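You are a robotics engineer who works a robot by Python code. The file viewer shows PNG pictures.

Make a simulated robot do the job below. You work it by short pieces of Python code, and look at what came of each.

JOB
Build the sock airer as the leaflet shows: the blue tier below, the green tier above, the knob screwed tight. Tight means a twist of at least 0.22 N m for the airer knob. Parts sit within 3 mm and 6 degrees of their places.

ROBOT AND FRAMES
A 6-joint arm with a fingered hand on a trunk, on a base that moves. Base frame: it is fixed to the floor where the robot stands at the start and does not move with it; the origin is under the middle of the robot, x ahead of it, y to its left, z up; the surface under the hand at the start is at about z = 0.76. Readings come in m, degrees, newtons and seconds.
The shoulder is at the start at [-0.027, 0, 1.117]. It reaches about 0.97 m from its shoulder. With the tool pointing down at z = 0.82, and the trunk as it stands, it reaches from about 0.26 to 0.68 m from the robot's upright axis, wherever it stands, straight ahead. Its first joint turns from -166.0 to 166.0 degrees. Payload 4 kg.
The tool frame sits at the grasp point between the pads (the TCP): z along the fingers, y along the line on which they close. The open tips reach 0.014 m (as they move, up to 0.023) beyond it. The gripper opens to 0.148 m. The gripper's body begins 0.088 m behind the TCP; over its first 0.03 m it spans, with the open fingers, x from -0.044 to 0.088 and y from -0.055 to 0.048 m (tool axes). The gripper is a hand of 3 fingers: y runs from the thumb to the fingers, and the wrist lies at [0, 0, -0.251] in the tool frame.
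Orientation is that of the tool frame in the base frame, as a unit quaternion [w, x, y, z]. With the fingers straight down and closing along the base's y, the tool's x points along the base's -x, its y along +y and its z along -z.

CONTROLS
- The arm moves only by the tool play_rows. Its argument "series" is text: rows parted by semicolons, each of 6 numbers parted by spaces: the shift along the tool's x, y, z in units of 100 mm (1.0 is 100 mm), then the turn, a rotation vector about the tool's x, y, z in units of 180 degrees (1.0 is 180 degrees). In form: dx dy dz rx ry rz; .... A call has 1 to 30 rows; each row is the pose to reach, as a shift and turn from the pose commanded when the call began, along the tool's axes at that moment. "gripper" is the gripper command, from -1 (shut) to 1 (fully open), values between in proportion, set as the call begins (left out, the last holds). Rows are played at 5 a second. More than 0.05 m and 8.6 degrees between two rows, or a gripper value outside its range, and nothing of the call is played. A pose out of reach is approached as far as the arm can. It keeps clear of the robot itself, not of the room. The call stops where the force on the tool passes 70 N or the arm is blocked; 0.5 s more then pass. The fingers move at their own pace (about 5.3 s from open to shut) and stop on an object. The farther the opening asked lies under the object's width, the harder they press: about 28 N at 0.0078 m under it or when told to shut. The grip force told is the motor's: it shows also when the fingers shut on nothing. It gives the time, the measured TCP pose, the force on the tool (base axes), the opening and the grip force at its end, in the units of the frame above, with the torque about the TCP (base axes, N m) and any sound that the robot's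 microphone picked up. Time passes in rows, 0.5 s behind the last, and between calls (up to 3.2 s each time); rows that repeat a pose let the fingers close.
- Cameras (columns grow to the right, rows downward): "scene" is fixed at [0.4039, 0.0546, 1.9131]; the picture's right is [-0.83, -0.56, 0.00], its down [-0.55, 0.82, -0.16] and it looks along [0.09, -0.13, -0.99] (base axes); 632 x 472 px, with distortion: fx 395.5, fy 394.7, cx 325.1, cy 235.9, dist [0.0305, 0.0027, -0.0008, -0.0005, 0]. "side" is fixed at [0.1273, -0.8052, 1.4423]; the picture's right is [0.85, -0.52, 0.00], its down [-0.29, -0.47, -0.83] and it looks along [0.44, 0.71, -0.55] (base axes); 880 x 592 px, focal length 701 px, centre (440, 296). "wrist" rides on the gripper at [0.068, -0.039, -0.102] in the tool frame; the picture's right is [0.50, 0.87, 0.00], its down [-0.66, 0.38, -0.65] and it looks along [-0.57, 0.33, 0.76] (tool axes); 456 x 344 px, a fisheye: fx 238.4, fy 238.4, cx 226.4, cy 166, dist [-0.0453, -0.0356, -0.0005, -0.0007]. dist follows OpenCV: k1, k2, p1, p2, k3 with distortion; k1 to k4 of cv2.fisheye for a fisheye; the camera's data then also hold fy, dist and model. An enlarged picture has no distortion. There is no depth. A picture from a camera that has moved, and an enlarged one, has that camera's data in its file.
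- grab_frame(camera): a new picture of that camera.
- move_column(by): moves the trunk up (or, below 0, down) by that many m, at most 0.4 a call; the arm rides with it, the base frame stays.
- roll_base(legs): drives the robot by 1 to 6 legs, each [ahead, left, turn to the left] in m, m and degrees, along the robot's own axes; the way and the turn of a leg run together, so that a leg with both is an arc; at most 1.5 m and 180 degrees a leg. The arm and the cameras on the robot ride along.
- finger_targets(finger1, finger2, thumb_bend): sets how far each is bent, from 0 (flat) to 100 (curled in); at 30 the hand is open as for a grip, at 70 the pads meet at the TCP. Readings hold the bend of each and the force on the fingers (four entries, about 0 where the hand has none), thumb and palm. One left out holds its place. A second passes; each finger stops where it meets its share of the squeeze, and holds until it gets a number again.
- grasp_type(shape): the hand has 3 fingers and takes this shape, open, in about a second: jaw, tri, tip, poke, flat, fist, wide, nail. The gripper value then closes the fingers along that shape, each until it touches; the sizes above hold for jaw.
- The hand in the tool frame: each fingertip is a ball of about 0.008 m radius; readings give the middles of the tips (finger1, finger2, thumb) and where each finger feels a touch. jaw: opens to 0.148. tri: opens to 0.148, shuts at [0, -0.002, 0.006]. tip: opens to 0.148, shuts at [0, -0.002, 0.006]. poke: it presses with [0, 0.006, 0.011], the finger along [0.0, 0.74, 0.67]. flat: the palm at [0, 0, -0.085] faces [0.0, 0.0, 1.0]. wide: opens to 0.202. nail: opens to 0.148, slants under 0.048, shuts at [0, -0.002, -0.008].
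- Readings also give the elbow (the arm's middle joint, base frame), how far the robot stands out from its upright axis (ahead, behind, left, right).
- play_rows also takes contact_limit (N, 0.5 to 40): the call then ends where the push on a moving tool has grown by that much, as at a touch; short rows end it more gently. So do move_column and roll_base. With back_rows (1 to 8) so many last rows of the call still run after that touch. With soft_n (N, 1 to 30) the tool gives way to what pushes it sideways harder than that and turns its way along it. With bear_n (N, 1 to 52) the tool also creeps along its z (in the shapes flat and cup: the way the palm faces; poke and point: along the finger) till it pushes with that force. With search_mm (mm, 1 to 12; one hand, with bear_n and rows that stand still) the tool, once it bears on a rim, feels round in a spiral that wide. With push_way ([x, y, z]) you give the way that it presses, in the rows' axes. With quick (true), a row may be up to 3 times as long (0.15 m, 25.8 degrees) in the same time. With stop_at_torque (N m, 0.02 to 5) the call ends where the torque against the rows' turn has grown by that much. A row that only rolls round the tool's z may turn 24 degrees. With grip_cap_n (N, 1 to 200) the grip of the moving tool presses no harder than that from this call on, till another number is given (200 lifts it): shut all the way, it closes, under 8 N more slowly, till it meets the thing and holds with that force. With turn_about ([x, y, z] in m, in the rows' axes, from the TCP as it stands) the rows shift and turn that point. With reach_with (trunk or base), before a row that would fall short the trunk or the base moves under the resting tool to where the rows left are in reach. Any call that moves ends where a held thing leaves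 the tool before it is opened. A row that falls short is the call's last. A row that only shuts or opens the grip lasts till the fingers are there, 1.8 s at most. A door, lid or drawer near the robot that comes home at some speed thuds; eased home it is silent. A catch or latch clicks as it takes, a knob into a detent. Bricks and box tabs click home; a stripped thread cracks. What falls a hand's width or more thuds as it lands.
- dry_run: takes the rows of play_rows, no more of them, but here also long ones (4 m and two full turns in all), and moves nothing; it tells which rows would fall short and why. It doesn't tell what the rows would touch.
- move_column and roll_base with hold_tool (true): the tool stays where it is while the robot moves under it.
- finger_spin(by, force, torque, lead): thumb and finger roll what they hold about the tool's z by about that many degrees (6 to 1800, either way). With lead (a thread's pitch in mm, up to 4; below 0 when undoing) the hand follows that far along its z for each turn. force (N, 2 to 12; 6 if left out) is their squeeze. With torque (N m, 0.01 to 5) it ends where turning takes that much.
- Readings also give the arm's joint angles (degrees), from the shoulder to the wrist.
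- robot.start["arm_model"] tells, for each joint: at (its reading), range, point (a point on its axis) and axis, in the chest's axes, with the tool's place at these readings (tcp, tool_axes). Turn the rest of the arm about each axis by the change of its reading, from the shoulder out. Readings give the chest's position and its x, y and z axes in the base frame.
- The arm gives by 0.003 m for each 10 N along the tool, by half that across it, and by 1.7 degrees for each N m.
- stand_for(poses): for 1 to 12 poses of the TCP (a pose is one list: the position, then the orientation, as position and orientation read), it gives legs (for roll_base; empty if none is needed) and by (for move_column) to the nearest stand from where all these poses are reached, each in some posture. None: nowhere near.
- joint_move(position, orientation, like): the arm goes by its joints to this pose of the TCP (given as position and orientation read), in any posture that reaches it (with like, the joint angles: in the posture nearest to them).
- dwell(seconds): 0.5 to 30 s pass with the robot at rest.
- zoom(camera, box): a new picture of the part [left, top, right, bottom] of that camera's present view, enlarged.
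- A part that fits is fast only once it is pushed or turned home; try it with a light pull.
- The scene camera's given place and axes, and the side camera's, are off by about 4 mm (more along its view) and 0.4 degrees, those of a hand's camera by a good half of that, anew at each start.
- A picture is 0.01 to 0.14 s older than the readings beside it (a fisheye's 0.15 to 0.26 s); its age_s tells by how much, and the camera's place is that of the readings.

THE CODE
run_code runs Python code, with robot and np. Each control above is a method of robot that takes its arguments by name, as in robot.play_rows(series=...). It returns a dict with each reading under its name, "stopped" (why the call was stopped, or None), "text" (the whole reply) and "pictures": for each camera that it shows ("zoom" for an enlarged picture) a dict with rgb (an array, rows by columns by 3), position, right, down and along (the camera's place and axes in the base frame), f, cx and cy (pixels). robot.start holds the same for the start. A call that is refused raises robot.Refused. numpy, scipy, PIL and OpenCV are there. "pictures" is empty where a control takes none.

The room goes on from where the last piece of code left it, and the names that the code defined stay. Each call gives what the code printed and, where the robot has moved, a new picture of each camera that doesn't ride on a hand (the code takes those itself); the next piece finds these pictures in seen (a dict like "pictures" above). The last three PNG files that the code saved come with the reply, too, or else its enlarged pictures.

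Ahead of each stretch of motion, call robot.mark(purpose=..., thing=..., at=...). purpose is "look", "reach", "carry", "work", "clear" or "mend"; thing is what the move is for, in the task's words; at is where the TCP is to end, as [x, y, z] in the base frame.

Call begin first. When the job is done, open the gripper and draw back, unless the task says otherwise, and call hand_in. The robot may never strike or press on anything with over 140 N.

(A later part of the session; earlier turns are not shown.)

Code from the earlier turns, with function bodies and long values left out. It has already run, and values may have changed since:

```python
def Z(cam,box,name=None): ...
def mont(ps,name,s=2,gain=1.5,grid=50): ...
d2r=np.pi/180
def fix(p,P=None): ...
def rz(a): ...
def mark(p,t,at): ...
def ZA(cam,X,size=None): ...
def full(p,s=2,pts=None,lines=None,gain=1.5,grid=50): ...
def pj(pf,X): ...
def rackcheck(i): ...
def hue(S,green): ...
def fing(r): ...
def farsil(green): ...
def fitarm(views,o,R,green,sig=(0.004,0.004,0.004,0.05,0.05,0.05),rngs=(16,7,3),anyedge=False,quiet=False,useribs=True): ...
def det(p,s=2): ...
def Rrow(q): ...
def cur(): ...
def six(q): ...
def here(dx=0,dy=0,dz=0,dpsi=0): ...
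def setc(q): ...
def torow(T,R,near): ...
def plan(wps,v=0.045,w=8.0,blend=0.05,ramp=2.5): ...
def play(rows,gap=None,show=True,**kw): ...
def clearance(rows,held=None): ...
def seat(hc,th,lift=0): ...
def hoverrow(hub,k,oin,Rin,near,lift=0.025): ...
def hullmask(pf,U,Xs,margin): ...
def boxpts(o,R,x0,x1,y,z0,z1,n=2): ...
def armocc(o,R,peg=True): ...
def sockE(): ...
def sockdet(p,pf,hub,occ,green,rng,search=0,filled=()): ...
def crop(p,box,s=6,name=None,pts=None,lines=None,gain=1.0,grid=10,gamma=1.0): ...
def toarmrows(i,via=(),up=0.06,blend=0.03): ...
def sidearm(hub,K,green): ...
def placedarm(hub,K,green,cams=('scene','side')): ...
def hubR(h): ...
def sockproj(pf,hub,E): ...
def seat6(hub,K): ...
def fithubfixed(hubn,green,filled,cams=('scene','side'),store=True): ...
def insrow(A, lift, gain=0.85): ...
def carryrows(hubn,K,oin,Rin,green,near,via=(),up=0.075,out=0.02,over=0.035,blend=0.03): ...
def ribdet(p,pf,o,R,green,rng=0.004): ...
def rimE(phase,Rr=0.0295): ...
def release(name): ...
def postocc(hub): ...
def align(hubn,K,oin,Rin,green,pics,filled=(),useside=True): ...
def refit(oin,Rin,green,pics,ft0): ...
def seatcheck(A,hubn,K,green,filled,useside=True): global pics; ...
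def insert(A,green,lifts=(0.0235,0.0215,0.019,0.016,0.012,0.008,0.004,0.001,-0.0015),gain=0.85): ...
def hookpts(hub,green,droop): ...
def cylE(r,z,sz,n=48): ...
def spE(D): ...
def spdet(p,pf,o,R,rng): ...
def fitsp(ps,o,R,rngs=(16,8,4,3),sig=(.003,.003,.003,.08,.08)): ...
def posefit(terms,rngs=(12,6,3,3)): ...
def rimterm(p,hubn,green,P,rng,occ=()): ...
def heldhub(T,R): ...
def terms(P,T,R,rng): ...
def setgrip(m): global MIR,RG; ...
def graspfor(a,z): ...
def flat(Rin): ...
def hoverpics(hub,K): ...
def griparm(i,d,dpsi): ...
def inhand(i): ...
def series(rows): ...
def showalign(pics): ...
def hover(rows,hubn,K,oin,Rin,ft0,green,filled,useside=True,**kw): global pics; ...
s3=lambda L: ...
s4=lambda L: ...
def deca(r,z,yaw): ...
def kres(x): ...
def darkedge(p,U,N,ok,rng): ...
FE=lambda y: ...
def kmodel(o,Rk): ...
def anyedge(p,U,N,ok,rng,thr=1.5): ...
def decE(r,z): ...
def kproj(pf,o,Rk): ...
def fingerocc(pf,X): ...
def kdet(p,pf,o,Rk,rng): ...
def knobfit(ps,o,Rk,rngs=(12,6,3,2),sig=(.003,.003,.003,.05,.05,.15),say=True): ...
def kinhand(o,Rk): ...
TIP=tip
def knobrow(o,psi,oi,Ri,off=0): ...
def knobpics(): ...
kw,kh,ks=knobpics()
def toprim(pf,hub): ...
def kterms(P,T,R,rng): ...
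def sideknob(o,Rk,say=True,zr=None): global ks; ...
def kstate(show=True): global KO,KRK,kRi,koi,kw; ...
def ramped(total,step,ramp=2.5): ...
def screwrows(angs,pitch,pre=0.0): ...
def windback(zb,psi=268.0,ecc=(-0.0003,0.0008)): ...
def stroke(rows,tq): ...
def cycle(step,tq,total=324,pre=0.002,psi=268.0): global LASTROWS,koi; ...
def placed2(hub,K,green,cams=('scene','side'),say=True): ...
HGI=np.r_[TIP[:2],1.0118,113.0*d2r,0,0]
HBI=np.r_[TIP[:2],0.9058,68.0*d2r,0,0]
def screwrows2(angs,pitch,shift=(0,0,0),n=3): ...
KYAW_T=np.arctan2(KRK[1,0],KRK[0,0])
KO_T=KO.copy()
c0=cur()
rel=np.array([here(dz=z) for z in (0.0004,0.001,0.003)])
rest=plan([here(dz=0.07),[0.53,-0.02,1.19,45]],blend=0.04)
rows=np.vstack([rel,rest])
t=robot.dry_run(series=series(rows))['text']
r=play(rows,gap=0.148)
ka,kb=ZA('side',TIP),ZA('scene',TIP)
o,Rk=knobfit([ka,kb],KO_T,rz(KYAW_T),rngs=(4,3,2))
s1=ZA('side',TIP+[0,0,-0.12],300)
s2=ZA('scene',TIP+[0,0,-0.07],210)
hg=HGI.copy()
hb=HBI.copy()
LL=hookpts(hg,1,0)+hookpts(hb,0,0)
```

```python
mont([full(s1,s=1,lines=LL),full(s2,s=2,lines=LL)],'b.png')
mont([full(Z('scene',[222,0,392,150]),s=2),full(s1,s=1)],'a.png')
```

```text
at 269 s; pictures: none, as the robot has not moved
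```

View /workdir/runs/start0/a.png

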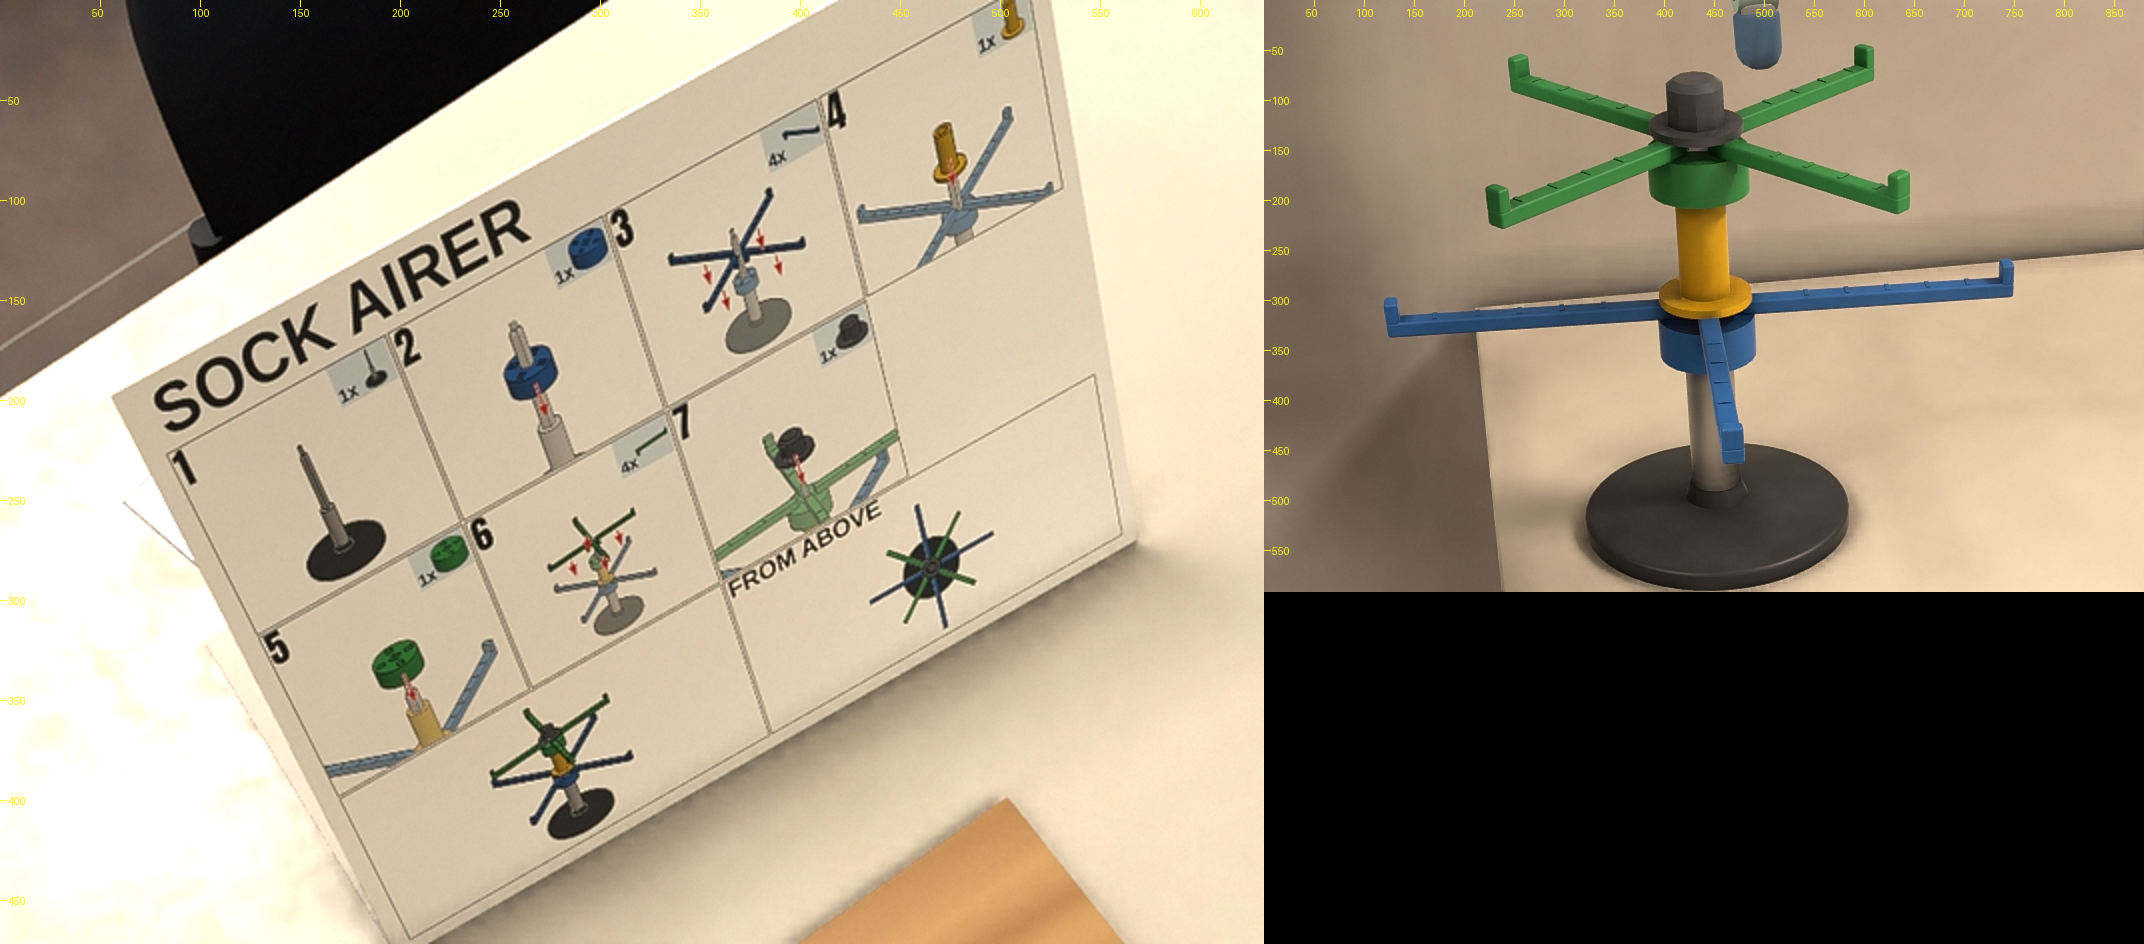

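View /workdir/runs/start0/b.png

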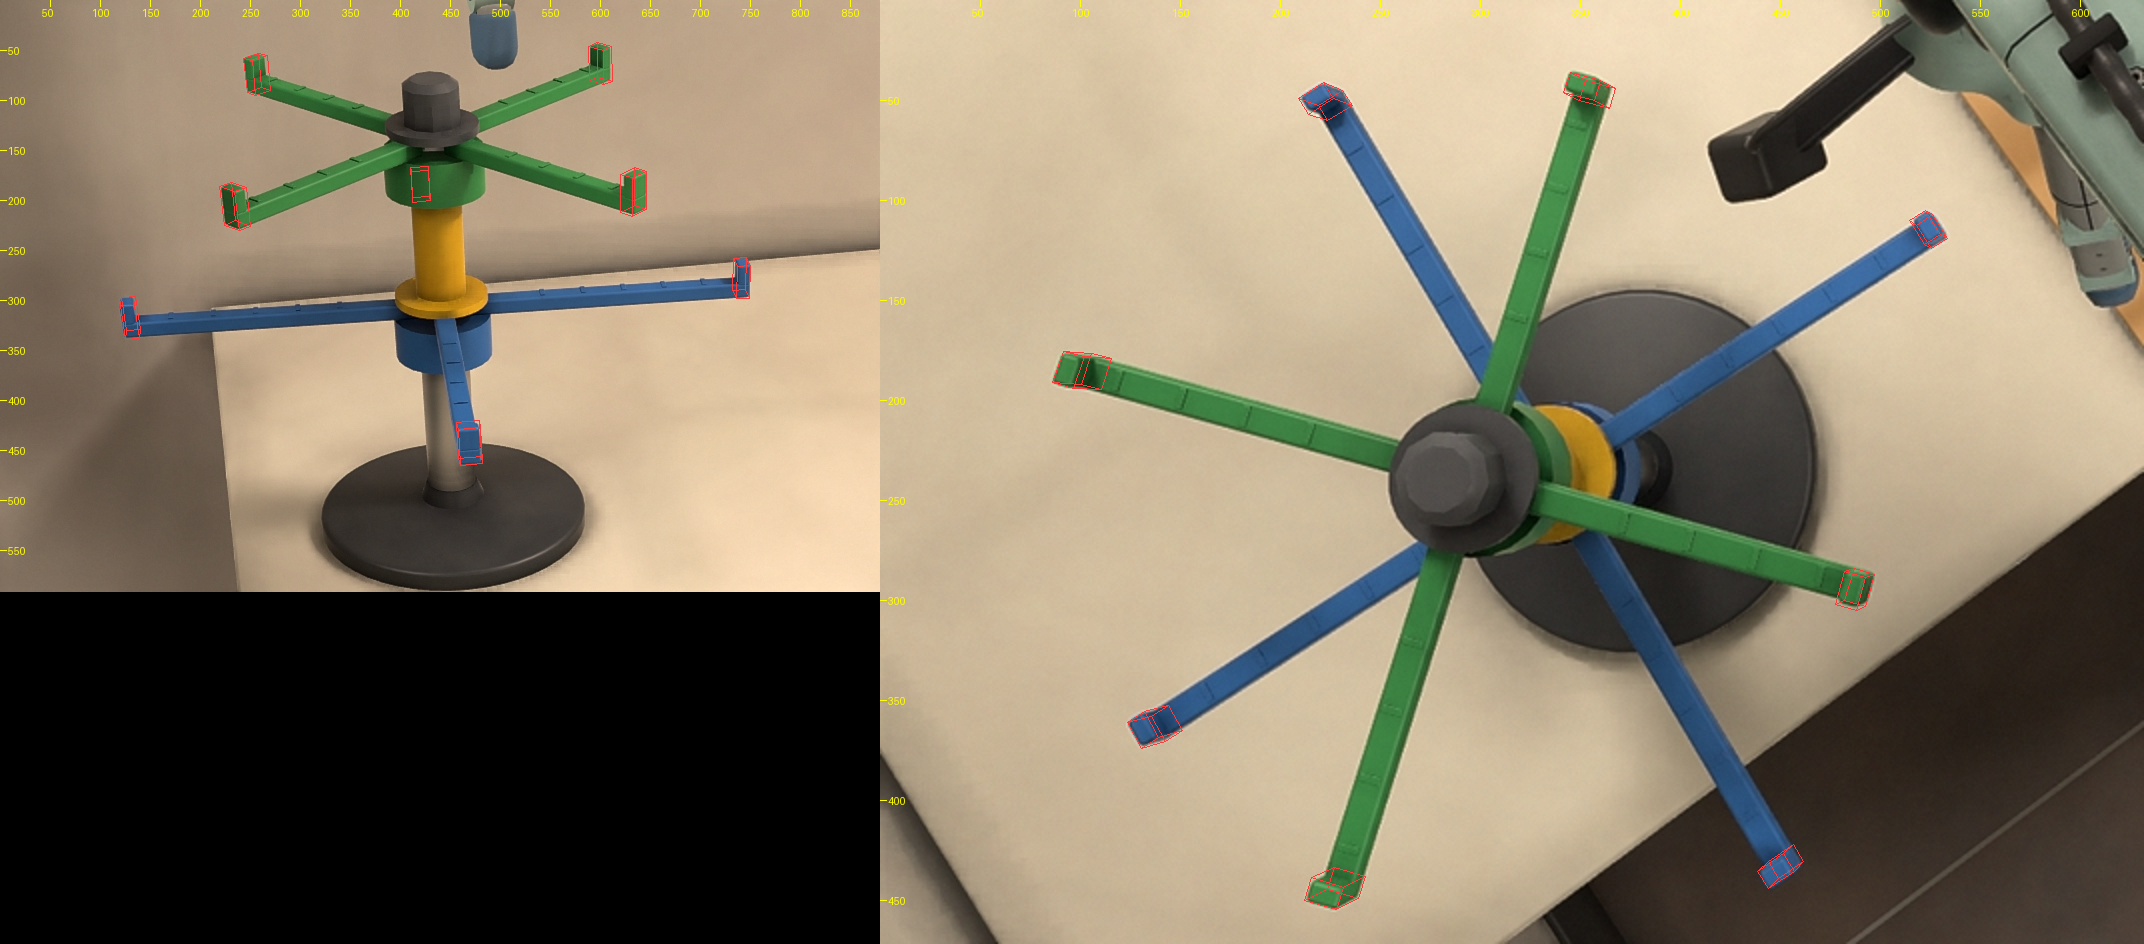

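Request:
hand_in()

```text
Handed in.
```

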